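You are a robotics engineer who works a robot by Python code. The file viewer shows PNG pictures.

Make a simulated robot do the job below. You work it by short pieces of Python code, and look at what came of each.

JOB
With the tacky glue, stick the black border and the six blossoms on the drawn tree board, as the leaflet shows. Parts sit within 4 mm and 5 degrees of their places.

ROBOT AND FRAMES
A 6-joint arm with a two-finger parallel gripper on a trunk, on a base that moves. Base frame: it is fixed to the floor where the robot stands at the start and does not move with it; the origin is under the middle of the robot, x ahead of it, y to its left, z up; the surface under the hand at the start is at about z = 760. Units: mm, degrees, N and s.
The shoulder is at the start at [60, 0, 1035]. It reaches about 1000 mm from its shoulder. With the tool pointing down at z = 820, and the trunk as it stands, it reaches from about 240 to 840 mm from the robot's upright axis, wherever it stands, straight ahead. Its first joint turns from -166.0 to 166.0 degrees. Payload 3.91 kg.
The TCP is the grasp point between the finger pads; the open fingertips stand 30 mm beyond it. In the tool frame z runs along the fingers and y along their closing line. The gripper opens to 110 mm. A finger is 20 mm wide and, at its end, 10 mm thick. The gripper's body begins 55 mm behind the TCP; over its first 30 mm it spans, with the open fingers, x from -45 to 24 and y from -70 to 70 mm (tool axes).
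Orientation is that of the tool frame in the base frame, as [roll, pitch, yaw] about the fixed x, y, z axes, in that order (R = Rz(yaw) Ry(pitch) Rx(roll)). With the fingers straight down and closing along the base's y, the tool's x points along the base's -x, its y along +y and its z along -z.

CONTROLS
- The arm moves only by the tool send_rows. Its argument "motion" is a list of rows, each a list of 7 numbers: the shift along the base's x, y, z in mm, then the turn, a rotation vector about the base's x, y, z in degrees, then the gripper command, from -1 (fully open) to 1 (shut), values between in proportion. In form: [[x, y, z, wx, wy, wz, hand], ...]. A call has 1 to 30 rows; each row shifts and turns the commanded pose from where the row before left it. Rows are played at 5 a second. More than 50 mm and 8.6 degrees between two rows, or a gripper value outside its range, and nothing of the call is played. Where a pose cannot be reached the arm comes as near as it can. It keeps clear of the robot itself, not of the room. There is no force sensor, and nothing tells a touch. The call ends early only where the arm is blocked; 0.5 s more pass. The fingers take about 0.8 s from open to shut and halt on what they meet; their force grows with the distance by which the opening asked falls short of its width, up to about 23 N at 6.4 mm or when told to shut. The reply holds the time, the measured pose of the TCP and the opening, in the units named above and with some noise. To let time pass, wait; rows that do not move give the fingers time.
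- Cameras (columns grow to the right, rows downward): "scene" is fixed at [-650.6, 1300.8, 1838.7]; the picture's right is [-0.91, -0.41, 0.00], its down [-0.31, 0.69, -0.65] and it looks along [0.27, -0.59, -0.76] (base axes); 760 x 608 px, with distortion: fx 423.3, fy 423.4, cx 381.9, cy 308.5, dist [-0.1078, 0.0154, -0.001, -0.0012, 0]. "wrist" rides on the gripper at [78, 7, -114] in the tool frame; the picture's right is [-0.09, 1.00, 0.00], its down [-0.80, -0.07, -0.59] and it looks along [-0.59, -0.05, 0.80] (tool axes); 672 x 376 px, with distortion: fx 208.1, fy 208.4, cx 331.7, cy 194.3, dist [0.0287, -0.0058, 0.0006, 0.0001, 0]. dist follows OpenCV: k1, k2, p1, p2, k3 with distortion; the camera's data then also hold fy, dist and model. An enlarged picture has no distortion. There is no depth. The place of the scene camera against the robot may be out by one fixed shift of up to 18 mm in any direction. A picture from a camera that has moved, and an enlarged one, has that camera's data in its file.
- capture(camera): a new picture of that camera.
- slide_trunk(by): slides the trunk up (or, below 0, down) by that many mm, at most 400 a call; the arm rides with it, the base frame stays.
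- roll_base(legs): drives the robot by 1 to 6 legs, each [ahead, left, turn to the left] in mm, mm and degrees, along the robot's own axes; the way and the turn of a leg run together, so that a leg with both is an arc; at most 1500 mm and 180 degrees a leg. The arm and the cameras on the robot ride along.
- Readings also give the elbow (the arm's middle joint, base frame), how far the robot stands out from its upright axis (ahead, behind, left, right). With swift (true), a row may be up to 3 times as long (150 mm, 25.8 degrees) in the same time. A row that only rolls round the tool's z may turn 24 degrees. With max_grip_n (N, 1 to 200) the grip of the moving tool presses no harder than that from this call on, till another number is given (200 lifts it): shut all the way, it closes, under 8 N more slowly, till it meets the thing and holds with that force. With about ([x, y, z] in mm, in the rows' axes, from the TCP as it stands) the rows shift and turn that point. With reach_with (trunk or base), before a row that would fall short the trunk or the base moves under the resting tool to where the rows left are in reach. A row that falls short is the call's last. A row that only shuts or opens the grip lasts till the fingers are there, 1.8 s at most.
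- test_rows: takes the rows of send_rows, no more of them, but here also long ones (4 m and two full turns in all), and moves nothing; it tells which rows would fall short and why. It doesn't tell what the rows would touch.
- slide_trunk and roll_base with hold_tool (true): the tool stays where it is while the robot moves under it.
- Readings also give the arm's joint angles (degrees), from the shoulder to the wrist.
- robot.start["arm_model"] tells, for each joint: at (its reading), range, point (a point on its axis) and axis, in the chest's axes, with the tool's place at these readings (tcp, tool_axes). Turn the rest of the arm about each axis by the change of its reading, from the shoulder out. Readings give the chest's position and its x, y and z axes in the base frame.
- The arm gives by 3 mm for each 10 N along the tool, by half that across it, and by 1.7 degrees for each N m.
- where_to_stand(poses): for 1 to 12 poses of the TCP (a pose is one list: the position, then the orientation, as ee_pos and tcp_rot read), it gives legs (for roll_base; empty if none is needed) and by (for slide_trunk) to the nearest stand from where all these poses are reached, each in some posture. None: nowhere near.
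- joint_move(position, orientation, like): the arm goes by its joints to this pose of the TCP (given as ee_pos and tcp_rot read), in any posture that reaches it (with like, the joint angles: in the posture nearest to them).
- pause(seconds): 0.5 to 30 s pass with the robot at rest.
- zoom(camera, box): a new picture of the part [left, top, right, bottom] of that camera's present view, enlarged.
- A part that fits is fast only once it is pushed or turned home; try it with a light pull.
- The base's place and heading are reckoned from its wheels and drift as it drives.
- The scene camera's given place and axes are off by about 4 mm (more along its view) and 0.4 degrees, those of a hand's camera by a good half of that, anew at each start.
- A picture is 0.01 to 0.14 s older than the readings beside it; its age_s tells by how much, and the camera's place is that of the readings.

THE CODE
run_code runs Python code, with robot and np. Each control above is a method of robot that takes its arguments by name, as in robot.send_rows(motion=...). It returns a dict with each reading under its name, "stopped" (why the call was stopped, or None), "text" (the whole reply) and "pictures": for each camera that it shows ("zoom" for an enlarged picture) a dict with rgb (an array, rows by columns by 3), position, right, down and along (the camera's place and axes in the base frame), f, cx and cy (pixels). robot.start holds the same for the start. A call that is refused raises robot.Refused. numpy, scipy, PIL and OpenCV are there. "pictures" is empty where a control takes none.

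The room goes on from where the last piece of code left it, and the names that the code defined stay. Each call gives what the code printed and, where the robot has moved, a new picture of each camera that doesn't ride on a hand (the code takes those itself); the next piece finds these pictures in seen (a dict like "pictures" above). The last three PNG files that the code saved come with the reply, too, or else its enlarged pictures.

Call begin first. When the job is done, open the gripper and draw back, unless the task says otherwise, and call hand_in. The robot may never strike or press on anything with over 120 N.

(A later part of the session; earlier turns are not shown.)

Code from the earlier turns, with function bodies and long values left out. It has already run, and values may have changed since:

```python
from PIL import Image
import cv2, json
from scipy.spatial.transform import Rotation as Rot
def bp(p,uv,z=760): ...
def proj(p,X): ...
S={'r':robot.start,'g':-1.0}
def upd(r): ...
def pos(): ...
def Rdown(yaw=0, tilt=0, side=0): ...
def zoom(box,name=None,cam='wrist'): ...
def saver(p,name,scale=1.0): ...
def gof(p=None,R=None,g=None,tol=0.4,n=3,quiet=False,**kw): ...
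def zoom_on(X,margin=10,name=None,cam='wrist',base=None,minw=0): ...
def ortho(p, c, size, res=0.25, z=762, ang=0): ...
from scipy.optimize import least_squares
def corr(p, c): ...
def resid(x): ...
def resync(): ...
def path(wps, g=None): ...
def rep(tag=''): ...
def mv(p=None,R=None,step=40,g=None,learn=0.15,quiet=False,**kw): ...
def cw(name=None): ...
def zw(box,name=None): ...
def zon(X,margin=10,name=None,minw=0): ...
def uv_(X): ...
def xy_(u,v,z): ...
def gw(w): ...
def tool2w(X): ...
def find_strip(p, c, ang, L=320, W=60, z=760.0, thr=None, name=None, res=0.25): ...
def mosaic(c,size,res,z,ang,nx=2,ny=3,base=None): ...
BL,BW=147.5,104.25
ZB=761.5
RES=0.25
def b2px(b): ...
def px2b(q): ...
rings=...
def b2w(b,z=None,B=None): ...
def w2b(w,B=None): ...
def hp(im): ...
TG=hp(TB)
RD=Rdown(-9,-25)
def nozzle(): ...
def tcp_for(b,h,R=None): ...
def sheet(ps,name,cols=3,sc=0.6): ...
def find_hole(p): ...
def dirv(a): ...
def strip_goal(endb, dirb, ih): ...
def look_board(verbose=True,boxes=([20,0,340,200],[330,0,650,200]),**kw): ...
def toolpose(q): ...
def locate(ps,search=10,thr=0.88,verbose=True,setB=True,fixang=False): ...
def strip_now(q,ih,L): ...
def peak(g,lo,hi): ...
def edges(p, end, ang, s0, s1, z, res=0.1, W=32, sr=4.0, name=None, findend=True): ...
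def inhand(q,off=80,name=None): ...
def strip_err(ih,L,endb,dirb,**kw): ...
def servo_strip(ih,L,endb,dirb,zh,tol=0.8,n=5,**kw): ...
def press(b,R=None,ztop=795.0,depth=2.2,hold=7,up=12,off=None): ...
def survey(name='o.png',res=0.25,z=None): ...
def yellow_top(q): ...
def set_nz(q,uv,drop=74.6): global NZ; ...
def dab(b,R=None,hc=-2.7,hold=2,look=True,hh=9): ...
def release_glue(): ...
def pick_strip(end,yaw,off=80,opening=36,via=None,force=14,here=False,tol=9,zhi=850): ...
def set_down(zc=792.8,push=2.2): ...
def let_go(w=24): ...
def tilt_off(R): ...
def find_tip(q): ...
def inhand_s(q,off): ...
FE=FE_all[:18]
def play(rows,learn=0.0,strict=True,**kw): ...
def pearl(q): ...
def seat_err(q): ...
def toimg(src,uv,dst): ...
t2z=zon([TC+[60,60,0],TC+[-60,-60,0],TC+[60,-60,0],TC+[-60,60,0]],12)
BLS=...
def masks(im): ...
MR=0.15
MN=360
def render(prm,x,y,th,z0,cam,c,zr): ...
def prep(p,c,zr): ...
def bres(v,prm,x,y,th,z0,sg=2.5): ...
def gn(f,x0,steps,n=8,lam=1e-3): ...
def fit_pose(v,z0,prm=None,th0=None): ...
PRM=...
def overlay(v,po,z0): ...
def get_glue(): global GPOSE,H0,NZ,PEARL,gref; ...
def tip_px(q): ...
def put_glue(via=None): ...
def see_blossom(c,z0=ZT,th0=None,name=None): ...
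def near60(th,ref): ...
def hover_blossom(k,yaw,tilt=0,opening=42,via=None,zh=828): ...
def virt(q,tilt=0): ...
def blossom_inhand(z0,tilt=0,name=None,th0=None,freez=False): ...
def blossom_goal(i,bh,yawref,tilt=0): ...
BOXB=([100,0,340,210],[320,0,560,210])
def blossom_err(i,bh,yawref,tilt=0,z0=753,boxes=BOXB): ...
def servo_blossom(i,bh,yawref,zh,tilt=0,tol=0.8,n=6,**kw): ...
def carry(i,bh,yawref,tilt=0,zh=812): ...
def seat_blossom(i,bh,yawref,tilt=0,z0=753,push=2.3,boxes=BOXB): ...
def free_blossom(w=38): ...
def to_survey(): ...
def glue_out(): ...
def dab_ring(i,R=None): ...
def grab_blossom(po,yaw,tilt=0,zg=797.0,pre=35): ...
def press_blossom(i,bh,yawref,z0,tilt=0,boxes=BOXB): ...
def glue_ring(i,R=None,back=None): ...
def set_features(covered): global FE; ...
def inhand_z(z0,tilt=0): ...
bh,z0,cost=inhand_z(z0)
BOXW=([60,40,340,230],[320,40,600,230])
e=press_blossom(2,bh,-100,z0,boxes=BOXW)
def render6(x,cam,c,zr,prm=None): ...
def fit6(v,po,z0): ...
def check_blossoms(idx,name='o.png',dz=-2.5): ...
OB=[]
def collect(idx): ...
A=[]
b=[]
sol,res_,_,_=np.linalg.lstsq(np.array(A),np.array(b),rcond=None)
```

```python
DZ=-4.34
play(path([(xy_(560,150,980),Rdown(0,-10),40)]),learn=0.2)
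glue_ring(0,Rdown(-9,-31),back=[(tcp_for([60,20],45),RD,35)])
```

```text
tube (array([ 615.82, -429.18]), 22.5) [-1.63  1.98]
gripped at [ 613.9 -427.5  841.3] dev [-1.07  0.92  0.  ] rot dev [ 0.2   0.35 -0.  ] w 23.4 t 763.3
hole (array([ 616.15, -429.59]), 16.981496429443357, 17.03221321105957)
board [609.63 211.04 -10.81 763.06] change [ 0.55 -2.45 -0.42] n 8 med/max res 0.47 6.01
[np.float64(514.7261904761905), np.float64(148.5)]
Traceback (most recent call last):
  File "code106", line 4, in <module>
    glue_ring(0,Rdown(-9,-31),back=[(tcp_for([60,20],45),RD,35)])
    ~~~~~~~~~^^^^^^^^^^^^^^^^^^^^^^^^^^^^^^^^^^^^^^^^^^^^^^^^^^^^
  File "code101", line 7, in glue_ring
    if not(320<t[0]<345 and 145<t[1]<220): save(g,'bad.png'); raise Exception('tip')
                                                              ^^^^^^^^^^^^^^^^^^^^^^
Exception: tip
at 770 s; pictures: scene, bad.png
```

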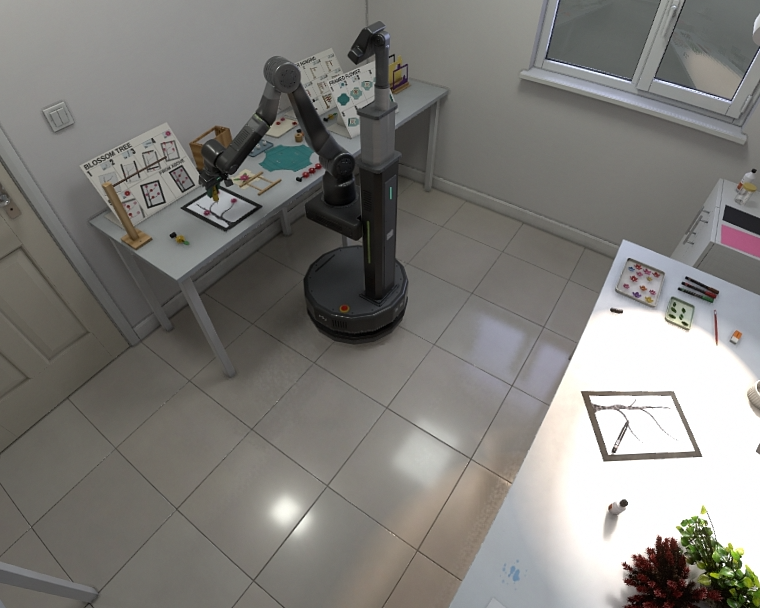

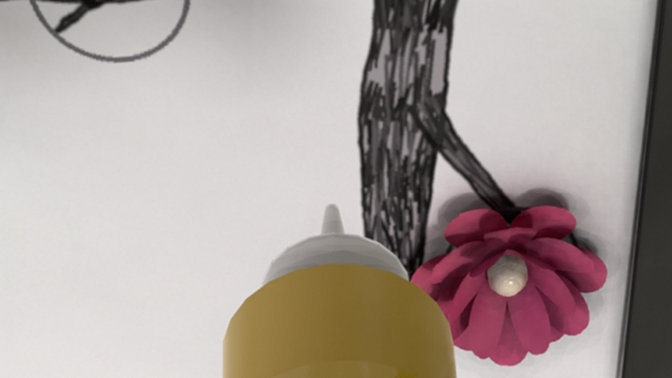

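```python
def tip_px(q):
    a=q['rgb'].astype(int); m=(a[...,1]-a[...,2]>30)&(a[...,0]>a[...,1]); m=cv2.morphologyEx(m.astype(np.uint8),cv2.MORPH_OPEN,np.ones((5,5)))>0
    m[:,:200]=0; m[:,480:]=0; m[:150]=0
    r0=np.where(m.sum(1)>12)[0].min(); return [np.where(m[r0+12])[0].mean()-6.0,r0-57.5]
def locate(ps,search=8,thr=0.88,verbose=True,setB=True,fixang=False):
    ps=ps if isinstance(ps,list) else [ps]
    B=S['B']; A=[];O_=[];Dr=[]
    for p in ps:
        im,tow=ortho(p,B[:2],(330,250),RES,ZB,B[2]); g=hp(im); a=im.astype(int)
        bad=(a.sum(2)==0)|(a[...,1]-a[...,0]>12)|(a[...,0]-np.minimum(a[...,1],a[...,2])>40)
        for f in FE:
            c,r_=b2px(f).round().astype(int); h=52; m=int(search/RES)
            if bad[r_-h:r_+h,c-h:c+h].mean()>0.3: continue
            T=TG[r_-h:r_+h+1,c-h:c+h+1]; r0,c0=max(0,r_-h-m),max(0,c-h-m)
            M=cv2.matchTemplate(g[r0:r_+h+m+1,c0:c+h+m+1],T,cv2.TM_CCOEFF_NORMED)
            _,mx,_,(x,y)=cv2.minMaxLoc(M)
            if mx>thr and 0<x<M.shape[1]-1 and 0<y<M.shape[0]-1 and bad[r0+y:r0+y+2*h+1,c0+x:c0+x+2*h+1].mean()<0.01:
                dx=0.5*(M[y,x-1]-M[y,x+1])/(M[y,x-1]-2*M[y,x]+M[y,x+1]); dy=0.5*(M[y-1,x]-M[y+1,x])/(M[y-1,x]-2*M[y,x]+M[y+1,x])
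                W=np.r_[tow(c0+x+dx+h,r0+y+dy+h),ZB]; A.append(px2b([c,r_])); O_.append(p['position']); Dr.append((W-p['position'])/(ZB-p['position'][2]))
    if len(A)<1:
        print('locate: no marks'); return None
    A=np.array(A);O_=np.array(O_);Dr=np.array(Dr)
    while True:
        span=np.linalg.norm(A-A.mean(0),axis=1).max()
        Wz=lambda z:(O_+Dr*(z-O_[:,2:3]))[:,:2]
        fn=lambda x:np.r_[((b2w(A,B=x[:3])-Wz(x[3]))/0.3).ravel(),(x[2]-S.get('ang',B[2]))/0.3,(x[3]-760.4)/1.0]
        s=least_squares(fn,np.r_[B,ZB],loss='soft_l1',f_scale=1.5); e=np.linalg.norm(b2w(A,B=s.x[:3])-Wz(s.x[3]),axis=1)
        if e.max()<1.0 or len(A)<3: break
        k=np.arange(len(A))!=np.argmax(e); A,O_,Dr=A[k],O_[k],Dr[k]
    if verbose: print('board',s.x,'change',s.x[:3]-B,'n',len(A),'med/max res %.2f %.2f'%(np.median(e),e.max()))
    if setB:
        S['B']=s.x[:3]; S['zb']=s.x[3]; S['n']=len(A)
        if len(A)>=6 and span>60: S['ang']=s.x[2]
    return s.x
S['ang']=-10.35
g=zw([300,85,356,135]); t=tip_px(g); print(t); look_board()
set_nz(g,t,74.8)
dab_ring(0,Rdown(-9,-31)); print(S['n'],S['r']['joint angles'])
put_glue(via=[(tcp_for([60,20],50),RD,35),(tcp_for([0,0],60),RD,35),(tcp_for([20,-120],80),RD,45)])
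```

```text
[np.float64(334.0), np.float64(206.5)]
board [611.81 211.07 -10.36 760.18] change [2.18 0.03 0.45] n 7 med/max res 0.12 0.81
NZ [26.64  0.45 70.08] [  5.09  -0.47 -74.8 ]
dab [109.34  44.85] corr [1.58 0.11] at [111.07  44.88] h 0.1 t 773.5
4 [-55.9, 42.2, 0.0, 82.8, -38.1, 42.7, 80.1]
hole [ 619.11 -429.92] [ 2.96 -0.32]
 off [-1.91  1.01] h 9.7
 off [-0.5  -0.15] h 10.3
 in? [ 0.66 -0.61] h 3.4 z 1.6
 seated (array([-0.36,  1.39]), np.float64(0.3191857199703918))
at 784 s; pictures: scene, dab.png, seat.png
```

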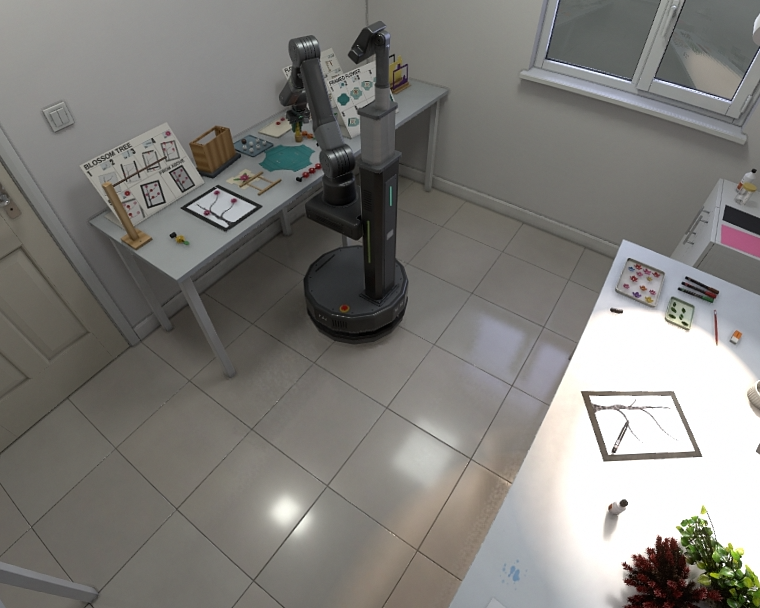

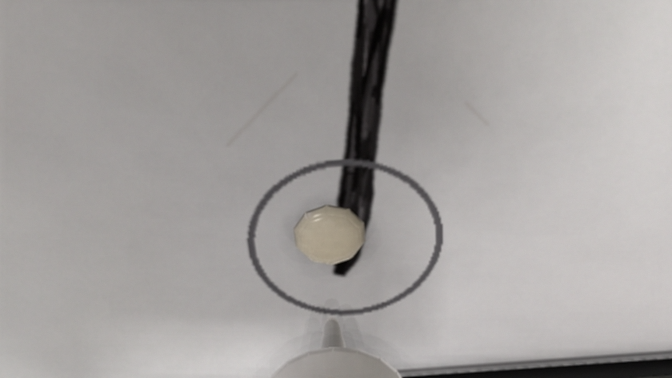

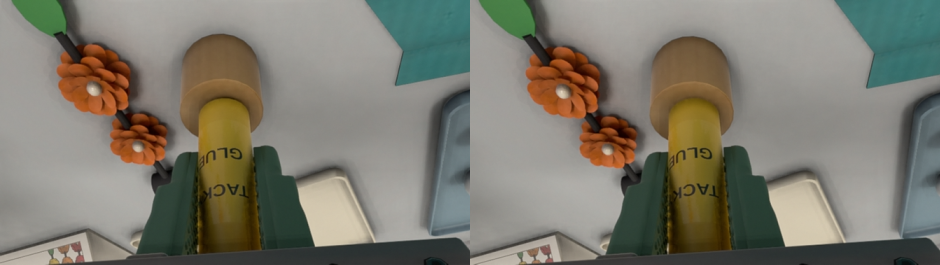

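```python
release_glue()
ZT=756.7
def see_blossom(c,z0=None,th0=None,name=None):
    z0=ZT if z0 is None else z0
    q=zon([np.r_[c[:2],z0+9]],30); v=prep(q,c,z0+10); po,cost=fit_pose(v,z0,th0=th0)
    if name: Image.fromarray(overlay(v,po,z0)).save(name)
    return po,cost,q,v
BLS['P4']=xy_(919,-433.5,770)
po,yaw=hover_blossom('P4',-43.6,tilt=-28,opening=37,zh=828,via=[(xy_(780,-340,915),Rdown(-43.6,-28),40)])
print(uv_(np.r_[po[:2],0]),yaw,S['r']['joint angles'])
q=zw([250,70,420,210],'z1.png'); zoom([262,90,332,146],'z2.png',cam='scene');
```

```text
blossom [ 827.15 -594.89   16.78] cost 22.3 moved [ 0.47 -4.06] tool [ 820.11 -585.7   825.94]
[ 920.19 -437.41    0.  ] -43.21873604954413 [21.3, 63.2, 0.0, 43.5, -7.8, 46.0, 15.9]
at 788 s; pictures: scene, b.png, z1.png, z2.png
```

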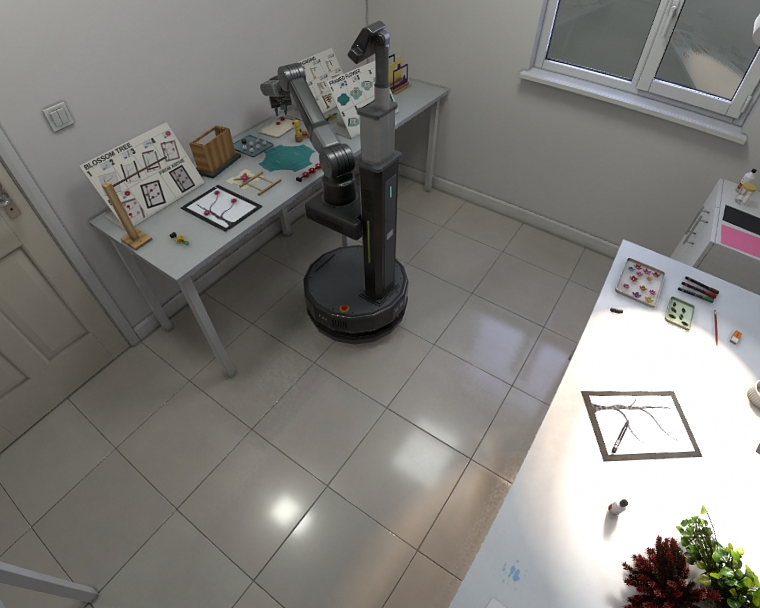

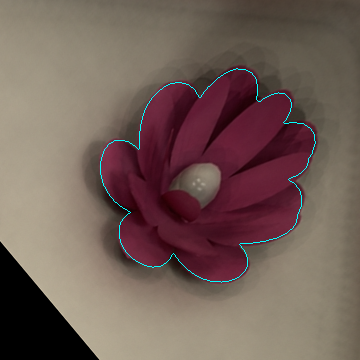

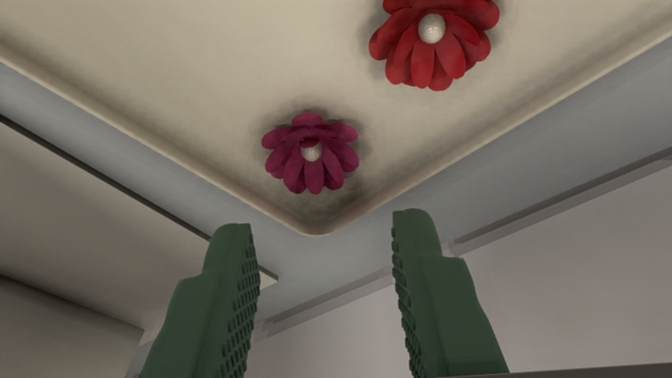

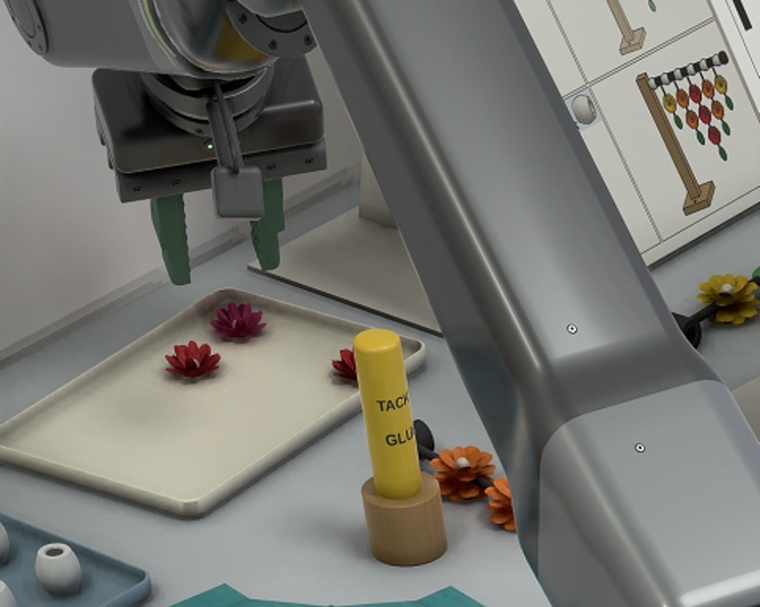

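```python
po,cost,q,v=see_blossom(BLS['P4']); x,c2=gn(lambda x:bres(v,PRM,*x),np.r_[po,ZT],np.array([.2,.2,1.5,1.0]),10); print(po,cost,x,c2)
pxy=0.5*(po[:2]+x[:2]); R=Rdown(yaw,-28); off=-R.apply([0,0,23.])-[0,0,23.]
play(path([(np.r_[pxy,807]+off,R,11),(np.r_[pxy,801]+off,R,2.0)])+[[0,0,0,0,0,0,S['g']]],learn=0.1); rep('round')
z0=756.7-(pos()[2]-790); print(z0,blossom_inhand(z0,-28,name='b.png',freez=True), R.apply([0,0,23.]))
q=zw([270,90,400,200],'z1.png'); zoom([265,105,305,137],'z2.png',cam='scene');
```

```text
[ 827.15 -594.89   16.77] 22.00485 [ 825.83 -593.42   16.79  758.62] 6.9321585
round at [ 819.4 -586.8  798.1] dev [ 0.7  -0.03 -0.19] rot dev [ 0.07  0.19 -0.03] w 38.3 t 789.6
 free z [  9.78   0.31  -0.07 748.81] 51.15554
748.6 (array([10.04,  0.29, -0.05]), np.float32(54.29808)) [  7.87  -7.39 -20.31]
at 790 s; pictures: scene, b.png, z1.png, z2.png
```

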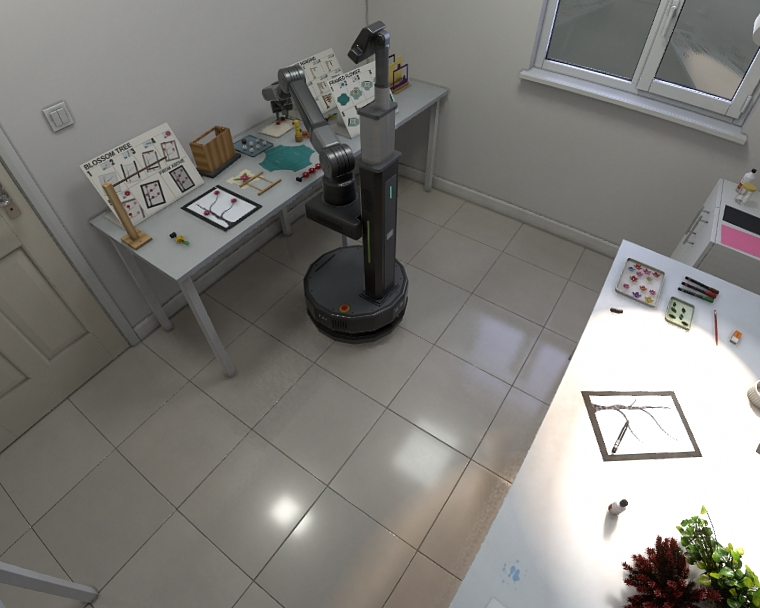

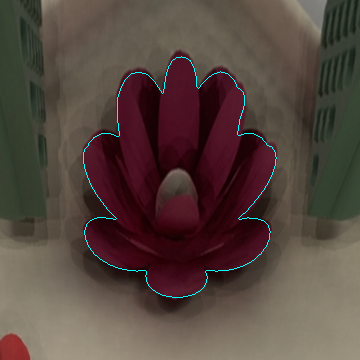

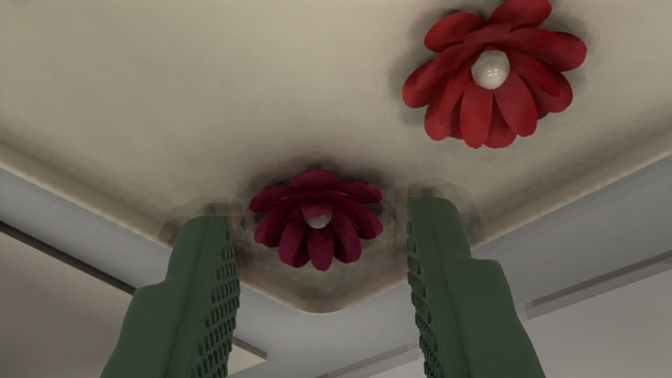

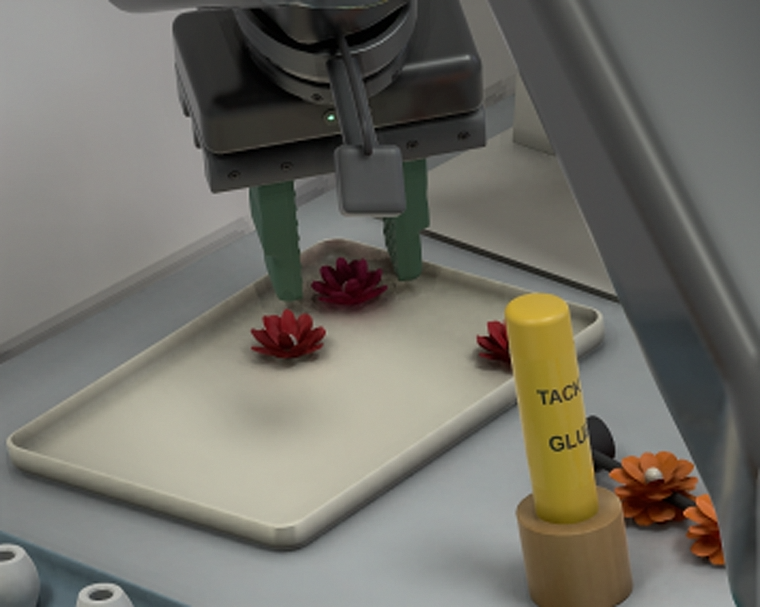

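```python
play([[0,0,0,0,0,0,1.0]],max_grip_n=4); play([[0,0,0,0,0,0,1.0]]*2); rep('shut')
play([[0,0,5,0,0,0,1.0]]*2+[[0,0,15,0,0,0,1.0]]*2); rep('up')
assert 27<S['r']['width']<31.5
bh,cost=blossom_inhand(z0,-28,name='b.png',freez=True); print(bh,cost)
q=zw([270,90,400,200],'z1.png')
c=S['cp']; R0_=Rdown(19.6,-28)
play(path([([c[0],c[1],910],None,30),(xy_(760,-200,910),None,40),(xy_(590,60,890),Rdown(0,-28),45),(np.r_[b2w([95,5]),850],R0_,40)])+[[0,0,0,0,0,0,1.0]],learn=0.2); rep(); print(S['r']['joint angles'])
q=zw([290,120,370,195]); v=prep(virt(q,-28),[10.8,0],z0+10); po,cost=fit_pose(v,z0); x,c2=gn(lambda x:bres(v,PRM,*x),np.r_[po,z0],np.array([.2,.2,1.5,1.0]),10); print(po,cost,x,c2, fit6(v,x[:3],x[3]))
Image.fromarray(overlay(v,x[:3],x[3])).save('b.png')
look_board(boxes=BOXB); cw('w.png');
```

```text
shut at [ 819.2 -586.4  798.4] dev [0.5  0.37 0.11] rot dev [-0.    0.11 -0.03] w 29.0 t 791.5
up at [ 819.3 -587.6  839.4] dev [ 0.6  -0.83  1.11] rot dev [0.06 0.05 0.02] w 29.0 t 792.8
 free z [ 11.     0.44  59.54 748.81] 15.650274
[11.28  0.41 -0.47] 16.130724
 at [708.  200.2 851.1] dev [1.43 0.28 0.88] rot dev [-0.13 -0.05 -0.16] w 29.0 t 798.8
[-49.6, 38.9, 0.0, 90.3, -21.4, 25.8, 36.8]
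[11.26  0.43 -0.34] 17.235098 [ 10.62   0.47  -0.37 749.11] 14.8994465 (array([10.62,  0.48, -0.31,  0.07, -0.22]), np.float32(14.1848545))
board [612.36 212.06 -10.34 760.7 ] change [ 0.52  0.22 -0.09] n 3 med/max res 0.05 0.10
at 799 s; pictures: scene, z1.png, b.png, w.png
```

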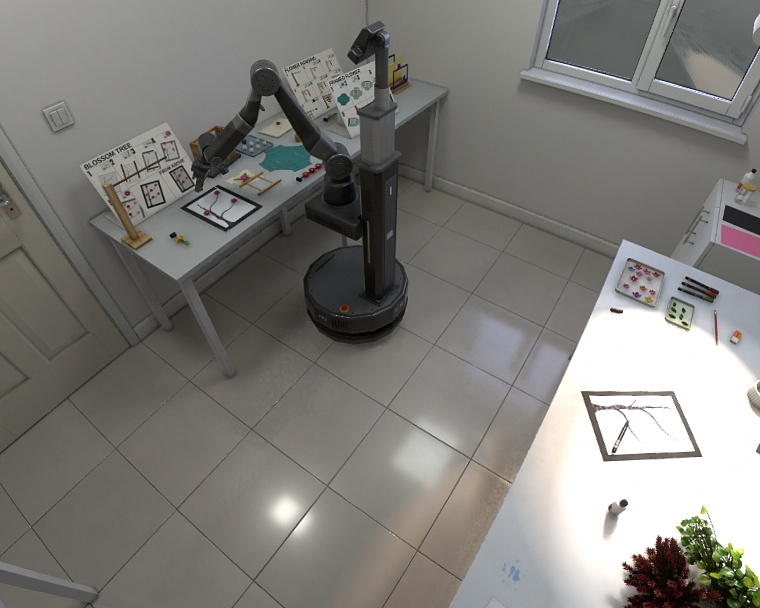

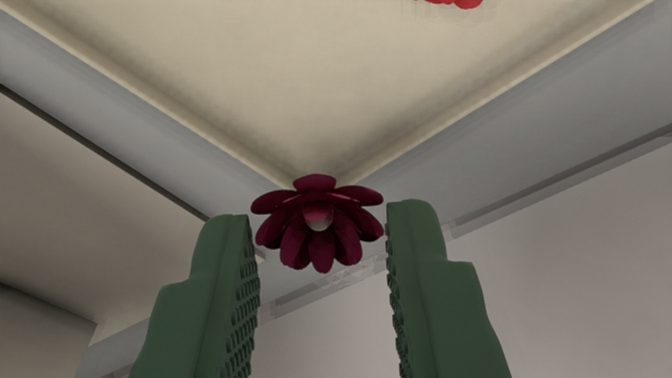

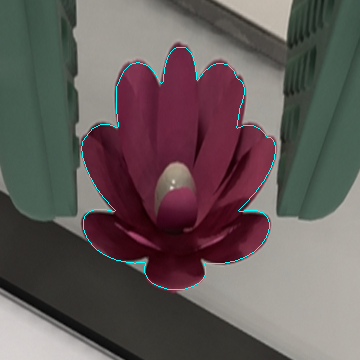

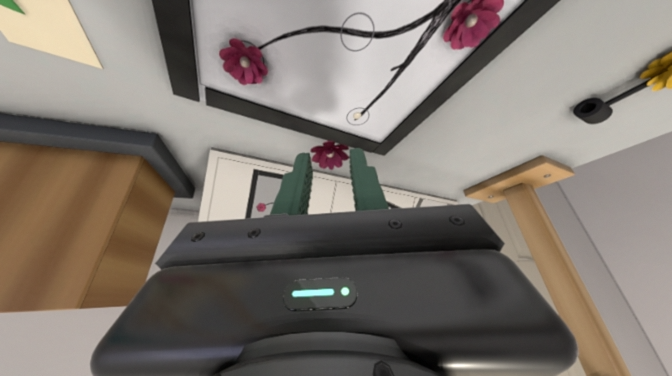

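```python
z0=748.8; bh,_=blossom_inhand(z0,-28,th0=0)
def held_at(q,bh,z0,tilt):
    P0,R0=toolpose(q); return P0+(R0*Rdown(0,tilt).inv()).apply([bh[0],bh[1],z0-DZ-790])
def tcp_blossom(b,bh,yw): return b2w(b)-Rot.from_euler('z',yw,degrees=True).apply([bh[0],bh[1],0])[:2]
yw=near60(S['B'][2]+30-bh[2],20); R0_=Rdown(yw,-28)
play(path([([*tcp_blossom([98,8],bh,yw),812],R0_,20),([*tcp_blossom([98,8],bh,yw),800],R0_,6)])+[[0,0,0,0,0,0,1.0]],learn=0.2)
BOXT=([200,0,480,150],[330,0,600,150])
for k in range(6):
    ps=look_board(verbose=False,boxes=BOXT); X=held_at(ps[0],bh,z0,-28)
    print('z %.1f dev %.1f h %.1f n %d zb %.1f'%(pos()[2],pos()[2]-S['cp'][2],X[2]-S['zb'],S['n'],S['zb']),w2b(X))
    if pos()[2]-S['cp'][2]>1.6: break
    play([[0,0,-1.4,0,0,0,1.0],[0,0,0,0,0,0,1.0]])
print(blossom_inhand(z0,-28,th0=0))
q=zw([270,90,400,200],'z1.png')
```

```text
z 800.7 dev 0.6 h 3.6 n 4 zb 759.9 [97.35  7.5 ]
z 799.3 dev 0.6 h 1.9 n 4 zb 760.3 [97.89  8.04]
z 797.6 dev 0.3 h 0.2 n 4 zb 760.3 [97.57  7.65]
z 797.5 dev 1.6 h 0.2 n 4 zb 760.3 [97.5  7.5]
z 797.3 dev 2.8 h -0.1 n 4 zb 759.7 [97.55  7.67]
(array([11.08,  0.41,  0.13]), np.float32(14.62108))
at 802 s; pictures: scene, z1.png
```

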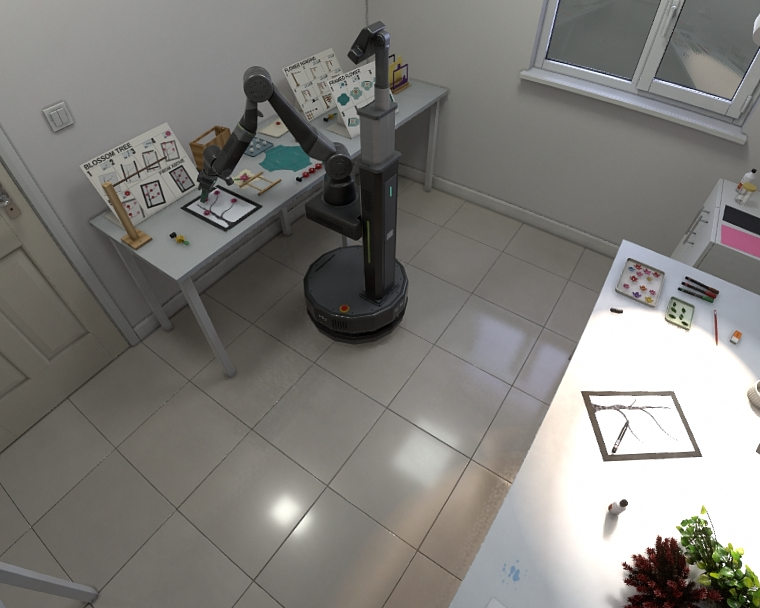

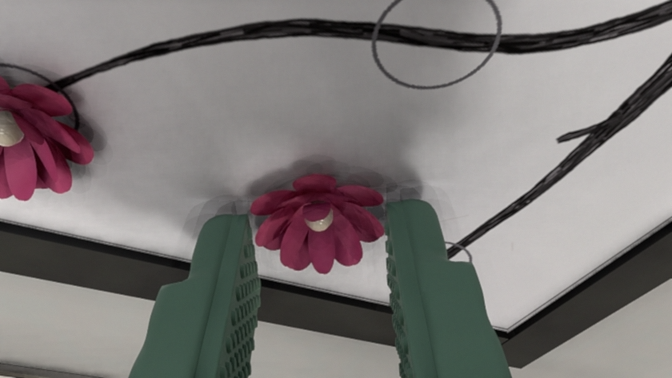

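```python
def blossom_err(i,bh,yawref,tilt=0,z0=753,boxes=BOXB):
    ps=look_board(verbose=False,boxes=boxes); P0,R0=toolpose(ps[0]); X=held_at(ps[0],bh,z0,tilt); xy,yw=blossom_goal(i,bh,yawref)
    dw=(Rdown(yw,tilt)*R0.inv()).as_rotvec(degrees=True); e=w2b(X)-rings[i]; dp=b2w(rings[i])-X[:2]
    print('  err',e,'turn',-dw,'h %.1f'%(X[2]-S['zb']),'z %.1f'%pos()[2],'n',S['n'],'t',S['r']['clock']); return e,dp,dw,X[2]-S['zb']
def press_blossom(i,bh,yawref,z0,tilt=0,boxes=BOXB):
    e,h,b2=seat_blossom(i,bh,yawref,tilt,z0=z0,push=2.0,boxes=boxes)
    for k in range(4):
        if pos()[2]-S['cp'][2]>1.7 or b2[0]-bh[0]>0.5: break
        play([[0,0,-0.6,0,0,0,1.0]]*2+[[0,0,0,0,0,0,1.0]]); rep('more'); blossom_err(i,bh,yawref,tilt,z0=z0,boxes=boxes); b2,c=blossom_inhand(z0,tilt,th0=bh[2]); print('  in hand',b2,c)
    upd(robot.pause(seconds=2.5)); rep('held')
    return blossom_err(i,bh,yawref,tilt,z0=z0,boxes=boxes)
set_features([0,1,2,3])
bh,_=blossom_inhand(z0,-28,th0=0)
xy,yw=blossom_goal(0,bh,20)
play(path([(np.r_[S['cp'][:2],807],None,6),([*xy,807],Rdown(yw,-28),20),([*xy,802.5],None,5)])+[[0,0,0,0,0,0,1.0]],learn=0.2)
BOXT=([150,0,420,150],[300,0,560,150])
ok=servo_blossom(0,bh,20,802.5,tilt=-28,z0=z0,boxes=BOXT); print(ok)
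q=zw([270,90,400,200],'z1.png'); zoom([150,150,250,230],'z2.png',cam='scene');
```

```text
err [-0.85  0.13] turn [ 0.31 -0.04  0.03] h 6.0 z 802.9 n 3 t 803.7
  err [-0.83  0.13] turn [ 0.16 -0.    0.04] h 5.7 z 802.9 n 3 t 804.1
  err [ 0.3  -0.63] turn [0.32 0.02 0.1 ] h 5.5 z 803.2 n 3 t 804.6
True
at 805 s; pictures: scene, z1.png, z2.png
```

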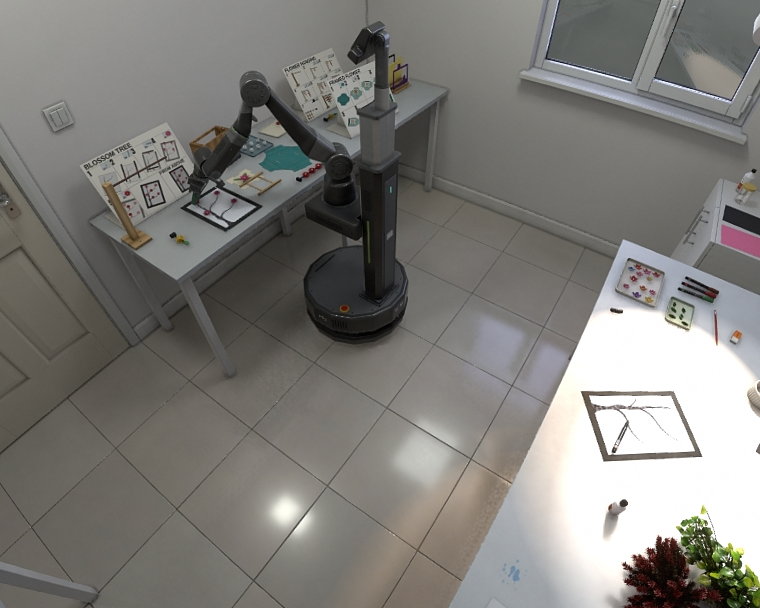

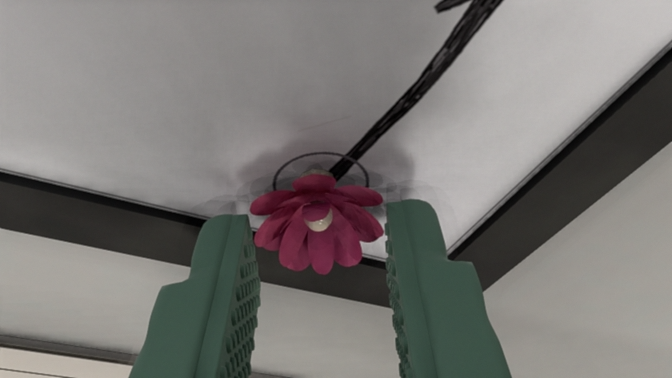

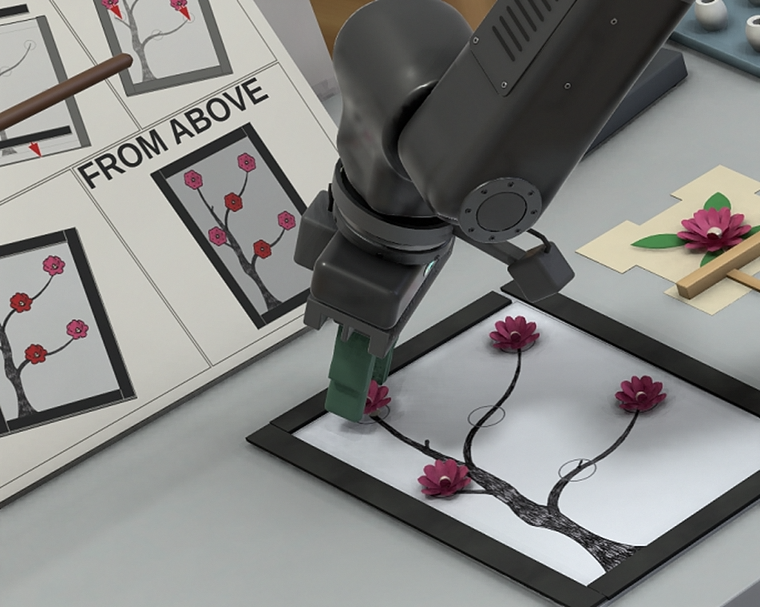

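```python
e=press_blossom(0,bh,20,z0,tilt=-28,boxes=BOXT)
def check_blossoms(idx,name='o.png',dz=DZ):
    pb=zon(b2w([[BL,BW],[BL,-BW],[-BL,-BW],[-BL,BW]],ZB),5); locate(pb); out=[]
    for i in idx:
        z0=S['zb']+dz; po,cost,q,v=see_blossom(b2w(rings[i]),z0); x,c6=fit6(v,po,z0)
        print('ring',i,'off',w2b(po[:2])-rings[i],'turn %.1f'%near60(po[2]-S['B'][2]-30,0),'cost %.1f'%cost,'| with lean',w2b(x[:2])-rings[i],'lean',x[3:],'cost %.1f'%c6); out.append(overlay(v,po,z0))
    sheet(out,name,3,1.0)
def to_survey(first=None):
    play(path((first or [(S['cp']+[0,0,40],None,35)])+[(xy_(530,280,950),Rdown(-9,-5),40),(xy_(540,300,1060),Rdown(-9,5),40),(xy_(600,310,1075),Rdown(-9,10),40)],g=-1),learn=0.2); upd(robot.pause(seconds=0.5))
if np.linalg.norm(e[0])<2.5:
    free_blossom()
    to_survey([(np.r_[b2w([40,10]),860],None,30)]); check_blossoms([0,1,2,3])
```

```text
err [ 0.37 -0.61] turn [0.32 0.02 0.09] h 5.5 z 803.2 n 3 t 804.6
down at [718.1 232.7 797.8] dev [-1.1  -0.67  2.08] rot dev [ 0.3  -0.   -0.01] w 29.0 t 806.3
  err [-0.22 -0.9 ] turn [ 0.23 -0.08  0.09] h 1.0 z 797.8 n 3 t 806.3
  in hand [11.23  0.18  0.49] 36.108353
held at [718.1 232.9 797.8] dev [-1.1  -0.47  2.08] rot dev [ 0.3  -0.   -0.01] w 29.0 t 808.8
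  err [ 0.14 -0.54] turn [ 0.24 -0.09  0.  ] h 0.4 z 797.8 n 3 t 808.8
open at [718.1 232.5 797.9] dev [-0.33 -0.54  0.6 ] rot dev [ 0.1   0.04 -0.01] w 38.0 t 810.1
board [609.26 212.7  -10.36 760.71] change [-4.12  0.6  -0.06] n 7 med/max res 0.07 0.18
ring 0 off [ 0.99 -0.62] turn -0.2 cost 12.1 | with lean [ 1.25 -0.51] lean [ 0.46 -2.03] cost 9.7
ring 1 off [ 1.96 -0.87] turn -0.1 cost 9.8 | with lean [ 2.2  -1.03] lean [-1.59 -1.63] cost 7.7
ring 2 off [-0.05 -0.65] turn -0.8 cost 23.0 | with lean [-0.   -0.27] lean [ 2.97 -0.96] cost 20.6
ring 3 off [-0.31 -1.2 ] turn -0.1 cost 10.9 | with lean [-0.33 -1.48] lean [-2.14  0.56] cost 10.0
at 815 s; pictures: scene, o.png
```

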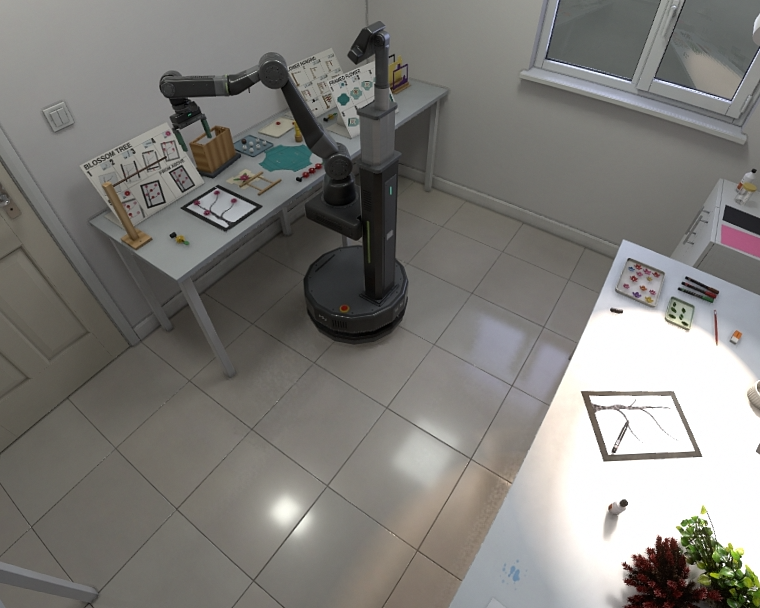

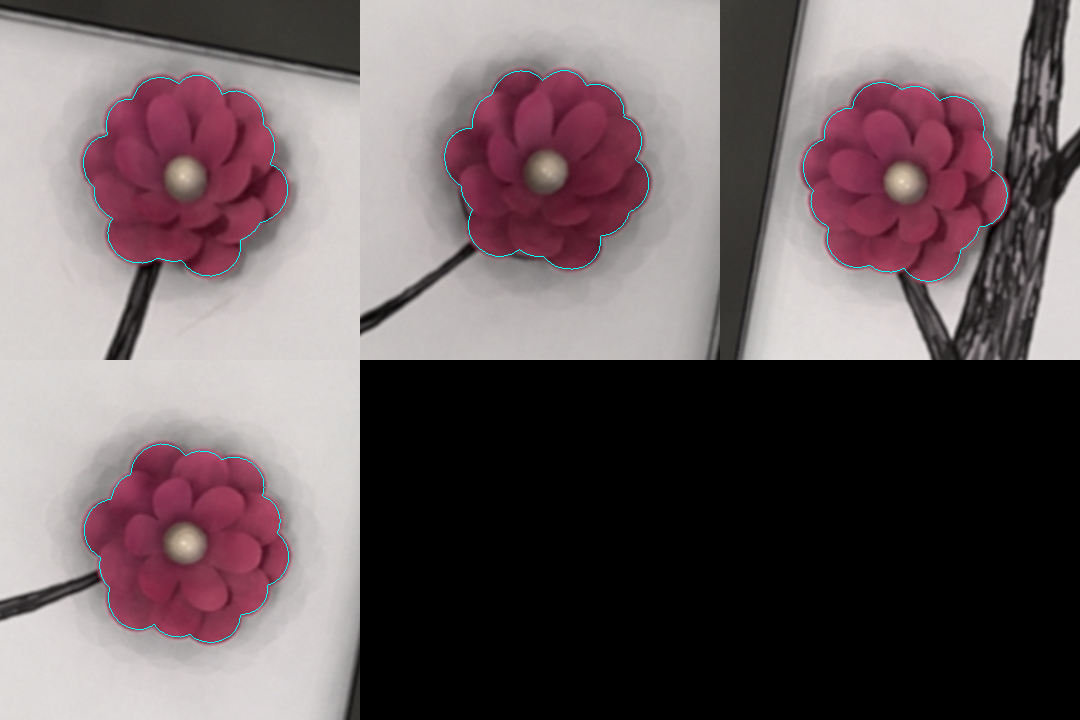

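```python
glue_ring(4)
```

```text
tube (array([ 617.49, -429.88]), 22.95) [0.04 1.27]
gripped at [ 616.5 -429.   842.4] dev [-0.14  0.13  1.1 ] rot dev [-0.24  0.49  0.09] w 23.7 t 826.6
hole (array([ 617.18, -431.3 ]), 17.013431167602537, 17.098417282104492)
board [611.43 210.75 -10.36 760.65] change [ 2.17 -1.95 -0.  ] n 6 med/max res 0.04 0.10
[np.float64(331.5), np.float64(179.5)]
NZ [29.71  0.49 69.28] [  2.12  -0.18 -75.35]
dab [49.16  6.69] corr [0.6 1.9] at [48.63  8.32] h -1.5 t 836.7
hole [ 616.64 -430.18] [-0.53  1.12]
 off [-0.81  2.64] h 10.3
 off [ 1.66 -2.46] h 11.4
 off [ 1.04 -1.64] h 11.1
 off [-0.36  0.24] h 9.9
 in? [0.14 0.95] h 1.3 z 0.7
 seated (array([0.2 , 0.85]), np.float64(0.19597676886849058))
at 848 s; pictures: scene, dab.png, seat.png
```

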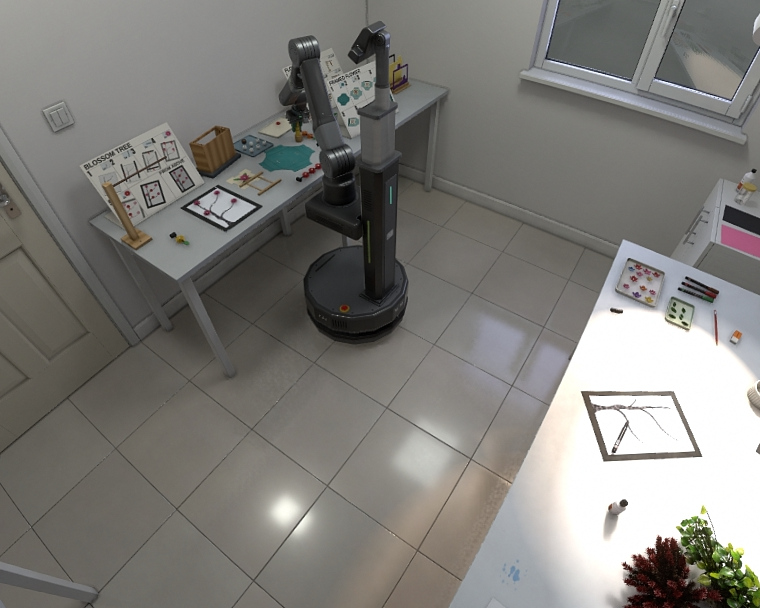

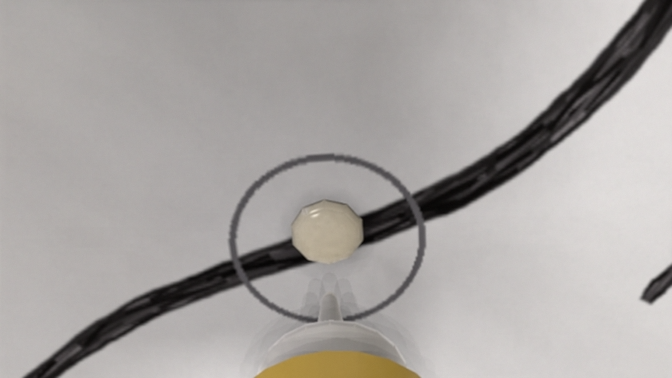

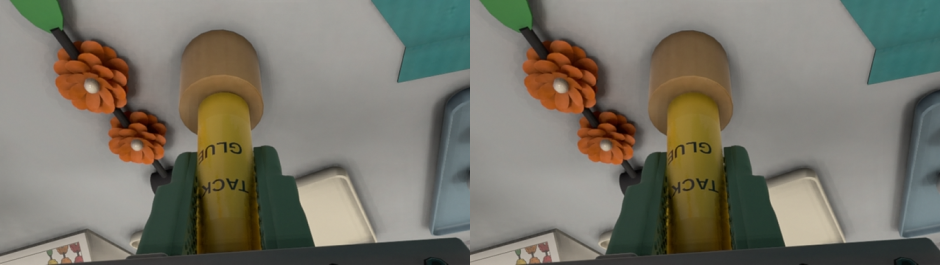

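```python
release_glue()
ZT=757.6
def hover_blossom(k,yaw,tilt=0,opening=42,via=None,zh=828):
    c=BLS[k]; R=Rdown(yaw,tilt); off=-R.apply([0,0,23.])-[0,0,23.]
    play(path((via or [])+[(np.r_[c[:2],890]+off,R,40),(np.r_[c[:2],zh]+off,R,25)],g=gw(opening))+[[0,0,0,0,0,0,gw(opening)]],learn=0.2)
    po,cost,q,v=see_blossom(c,name='b.png'); P0,R0=toolpose(q)
    print('blossom',po,'cost %.1f'%cost,'moved',po[:2]-c[:2],'tool',P0)
    if cost>35 or np.linalg.norm(po[:2]-c[:2])>7: raise Exception('blossom not as expected')
    yaw=near60(po[2],yaw); return po,yaw
def inhand_free(z0,tilt=0):
    q=zw([290,120,370,195]); c=(Rdown(0,tilt).apply([0,0,23.]))[:2]; v=prep(virt(q,tilt),c,z0+10); po,cost=fit_pose(v,z0)
    x,c2=gn(lambda x:bres(v,PRM,*x),np.r_[po,z0],np.array([.2,.2,1.5,1.0]),10)
    z=0.4*z0+0.6*x[3]; bh,cost=blossom_inhand(z,tilt,name='b.png'); print('in hand',bh,'z0 %.1f (guess %.1f, free %.1f)'%(z,z0,x[3]),cost); return bh,z,cost
BLS['R1']=xy_(906.5,-386,770); T=-15
po,yaw=hover_blossom('R1',-1.5,tilt=T,opening=41,via=[(xy_(780,-340,915),Rdown(-15,-20),40)])
R=Rdown(yaw,T); off=-R.apply([0,0,23.])-[0,0,23.]
play(path([(np.r_[po[:2],805]+off,R,11),(np.r_[po[:2],799]+off,R,2.0)])+[[0,0,0,0,0,0,S['g']]],learn=0.1); rep('round')
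z0=757.0-(pos()[2]-790); b,c=blossom_inhand(z0,T); print(b,c,'want x',Rdown(0,T).apply([0,0,23.])[0])
assert abs(b[1])<3.5 and abs(b[0]-6)<4
play([[0,0,0,0,0,0,1.0]],max_grip_n=4); play([[0,0,0,0,0,0,1.0]]*2); rep('shut')
play([[0,0,5,0,0,0,1.0]]*2+[[0,0,15,0,0,0,1.0]]*2); rep('up')
assert 27<S['r']['width']<31.5
bh,z0,cost=inhand_free(z0,T)
xy,yw=blossom_goal(4,bh,20); c=S['cp']
play(path([([c[0],c[1],905],None,30),(xy_(760,-200,905),None,40),(xy_(590,60,890),Rdown(yw,T),45),([*xy,850],None,40),([*xy,812],None,20)])+[[0,0,0,0,0,0,1.0]],learn=0.2); rep(); print(S['r']['joint angles'])
bh,z0,cost=inhand_free(z0,T)
set_features([0,1,2,3,4]); BOXT=([100,0,400,170],[320,0,640,190])
look_board(boxes=BOXT)
ok=servo_blossom(4,bh,20,802.5,tilt=T,z0=z0,boxes=BOXT); print(ok)
q=zw([270,90,400,200],'z1.png')
```

```text
blossom [ 822.65 -542.01   -1.49] cost 8.2 moved [-0.23 -0.15] tool [ 816.96 -541.54  826.7 ]
round at [ 817.3 -541.8  799.1] dev [0.54 0.05 0.8 ] rot dev [-0.18 -0.09  0.03] w 41.3 t 853.5
[ 6.55 -0.42  0.  ] 11.591345 want x 5.952838037357977
shut at [ 816.  -542.6  799. ] dev [-0.76 -0.75  0.7 ] rot dev [0.22 0.2  0.13] w 29.1 t 856.2
up at [ 817.3 -542.3  838.4] dev [ 0.54 -0.45  0.1 ] rot dev [0.22 0.2  0.13] w 29.1 t 857.4
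in hand [5.95 0.4  0.02] z0 748.5 (guess 747.9, free 748.9) 6.4396963
 at [655.2 206.3 812.5] dev [-0.94  0.01  0.4 ] rot dev [-0.  0. -0.] w 29.0 t 863.7
[-52.5, 40.8, 0.0, 89.0, -9.5, 36.6, 29.3]
in hand [ 5.9   0.35 -0.08] z0 748.5 (guess 748.5, free 748.5) 5.7159433
board [612.73 211.09 -10.43 759.77] change [ 0.44  0.17 -0.05] n 2 med/max res 0.24 0.24
  err [-0.37 -1.57] turn [ 0.04 -0.04 -0.03] h 15.9 z 812.5 n 2 t 863.7
  err [0.1  0.09] turn [ 0.01 -0.1   0.04] h 6.4 z 803.3 n 2 t 864.5
True
at 865 s; pictures: scene, glue.png, b.png, z1.png
```

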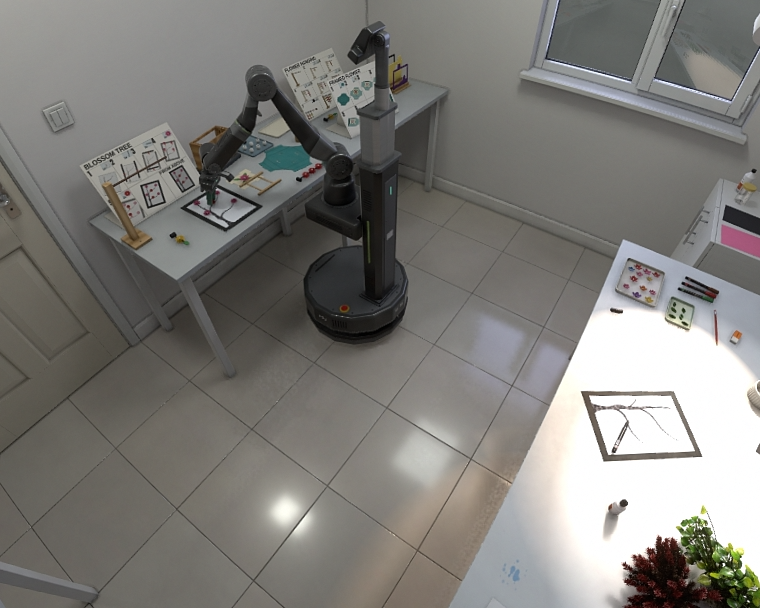

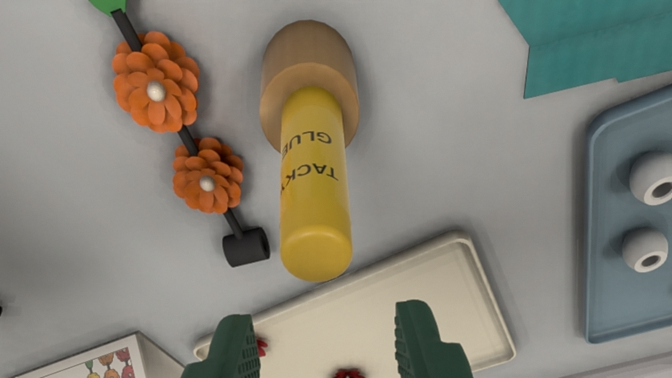

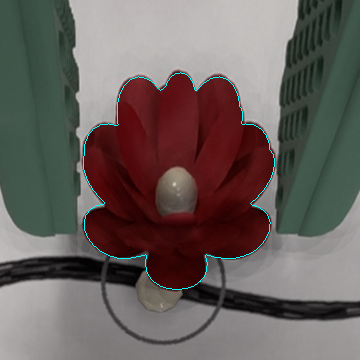

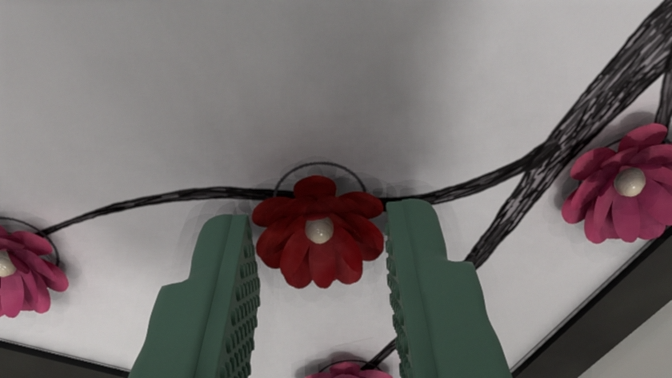

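```python
arc=w2b(bp(q,[[319,162.3],[283,177],[358,177]],S['zb']))-rings[4]; print(arc,np.linalg.norm(arc,axis=1))
if np.abs(np.linalg.norm(arc,axis=1)-10.7).max()<1.0:
    e=press_blossom(4,bh,20,z0,tilt=T,boxes=BOXT)
    if np.linalg.norm(e[0])<2.5:
        free_blossom()
        to_survey([(np.r_[b2w([10,0]),860],None,30)]); check_blossoms([0,1,2,3,4])
```

```text
[[ -9.85  -4.31]
 [ -2.93 -10.02]
 [ -9.89   5.4 ]] [10.75 10.44 11.26]
  err [0.1  0.12] turn [ 0.01 -0.1   0.04] h 6.4 z 803.3 n 2 t 864.5
down at [654.8 209.1 797.2] dev [-1.99  1.33  2.26] rot dev [-0.21 -0.29  0.09] w 29.4 t 866.4
  err [0.85 0.26] turn [-0.11 -0.24  0.03] h -0.4 z 797.2 n 2 t 866.4
  in hand [ 6.82  0.34 -0.5 ] 20.060156
held at [654.8 209.3 797.1] dev [-1.99  1.53  2.16] rot dev [-0.11 -0.25  0.11] w 29.4 t 868.9
  err [0.83 0.31] turn [-0.09 -0.23  0.04] h -0.5 z 797.1 n 2 t 868.9
open at [654.8 208.2 796.5] dev [-0.6  -0.64 -0.1 ] rot dev [-0.09 -0.03 -0.06] w 37.8 t 870.2
board [608.06 213.67 -10.34 761.29] change [-3.71  1.21  0.04] n 6 med/max res 0.08 0.30
ring 0 off [ 1.26 -0.52] turn 0.0 cost 14.0 | with lean [ 1.58 -0.39] lean [ 0.64 -2.83] cost 10.5
ring 1 off [ 2.19 -1.01] turn -0.2 cost 11.3 | with lean [ 2.51 -1.17] lean [-1.74 -2.34] cost 8.3
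ring 2 off [-0.   -0.54] turn -0.7 cost 24.8 | with lean [ 0.12 -0.11] lean [ 3.37 -1.75] cost 21.8
ring 3 off [-0.22 -1.36] turn -0.2 cost 12.6 | with lean [-0.18 -1.65] lean [-2.48  0.25] cost 11.4
ring 4 off [1.28 0.44] turn 0.1 cost 20.2 | with lean [1.7  0.36] lean [-1.3 -3.2] cost 18.2
at 875 s; pictures: scene, o.png
```

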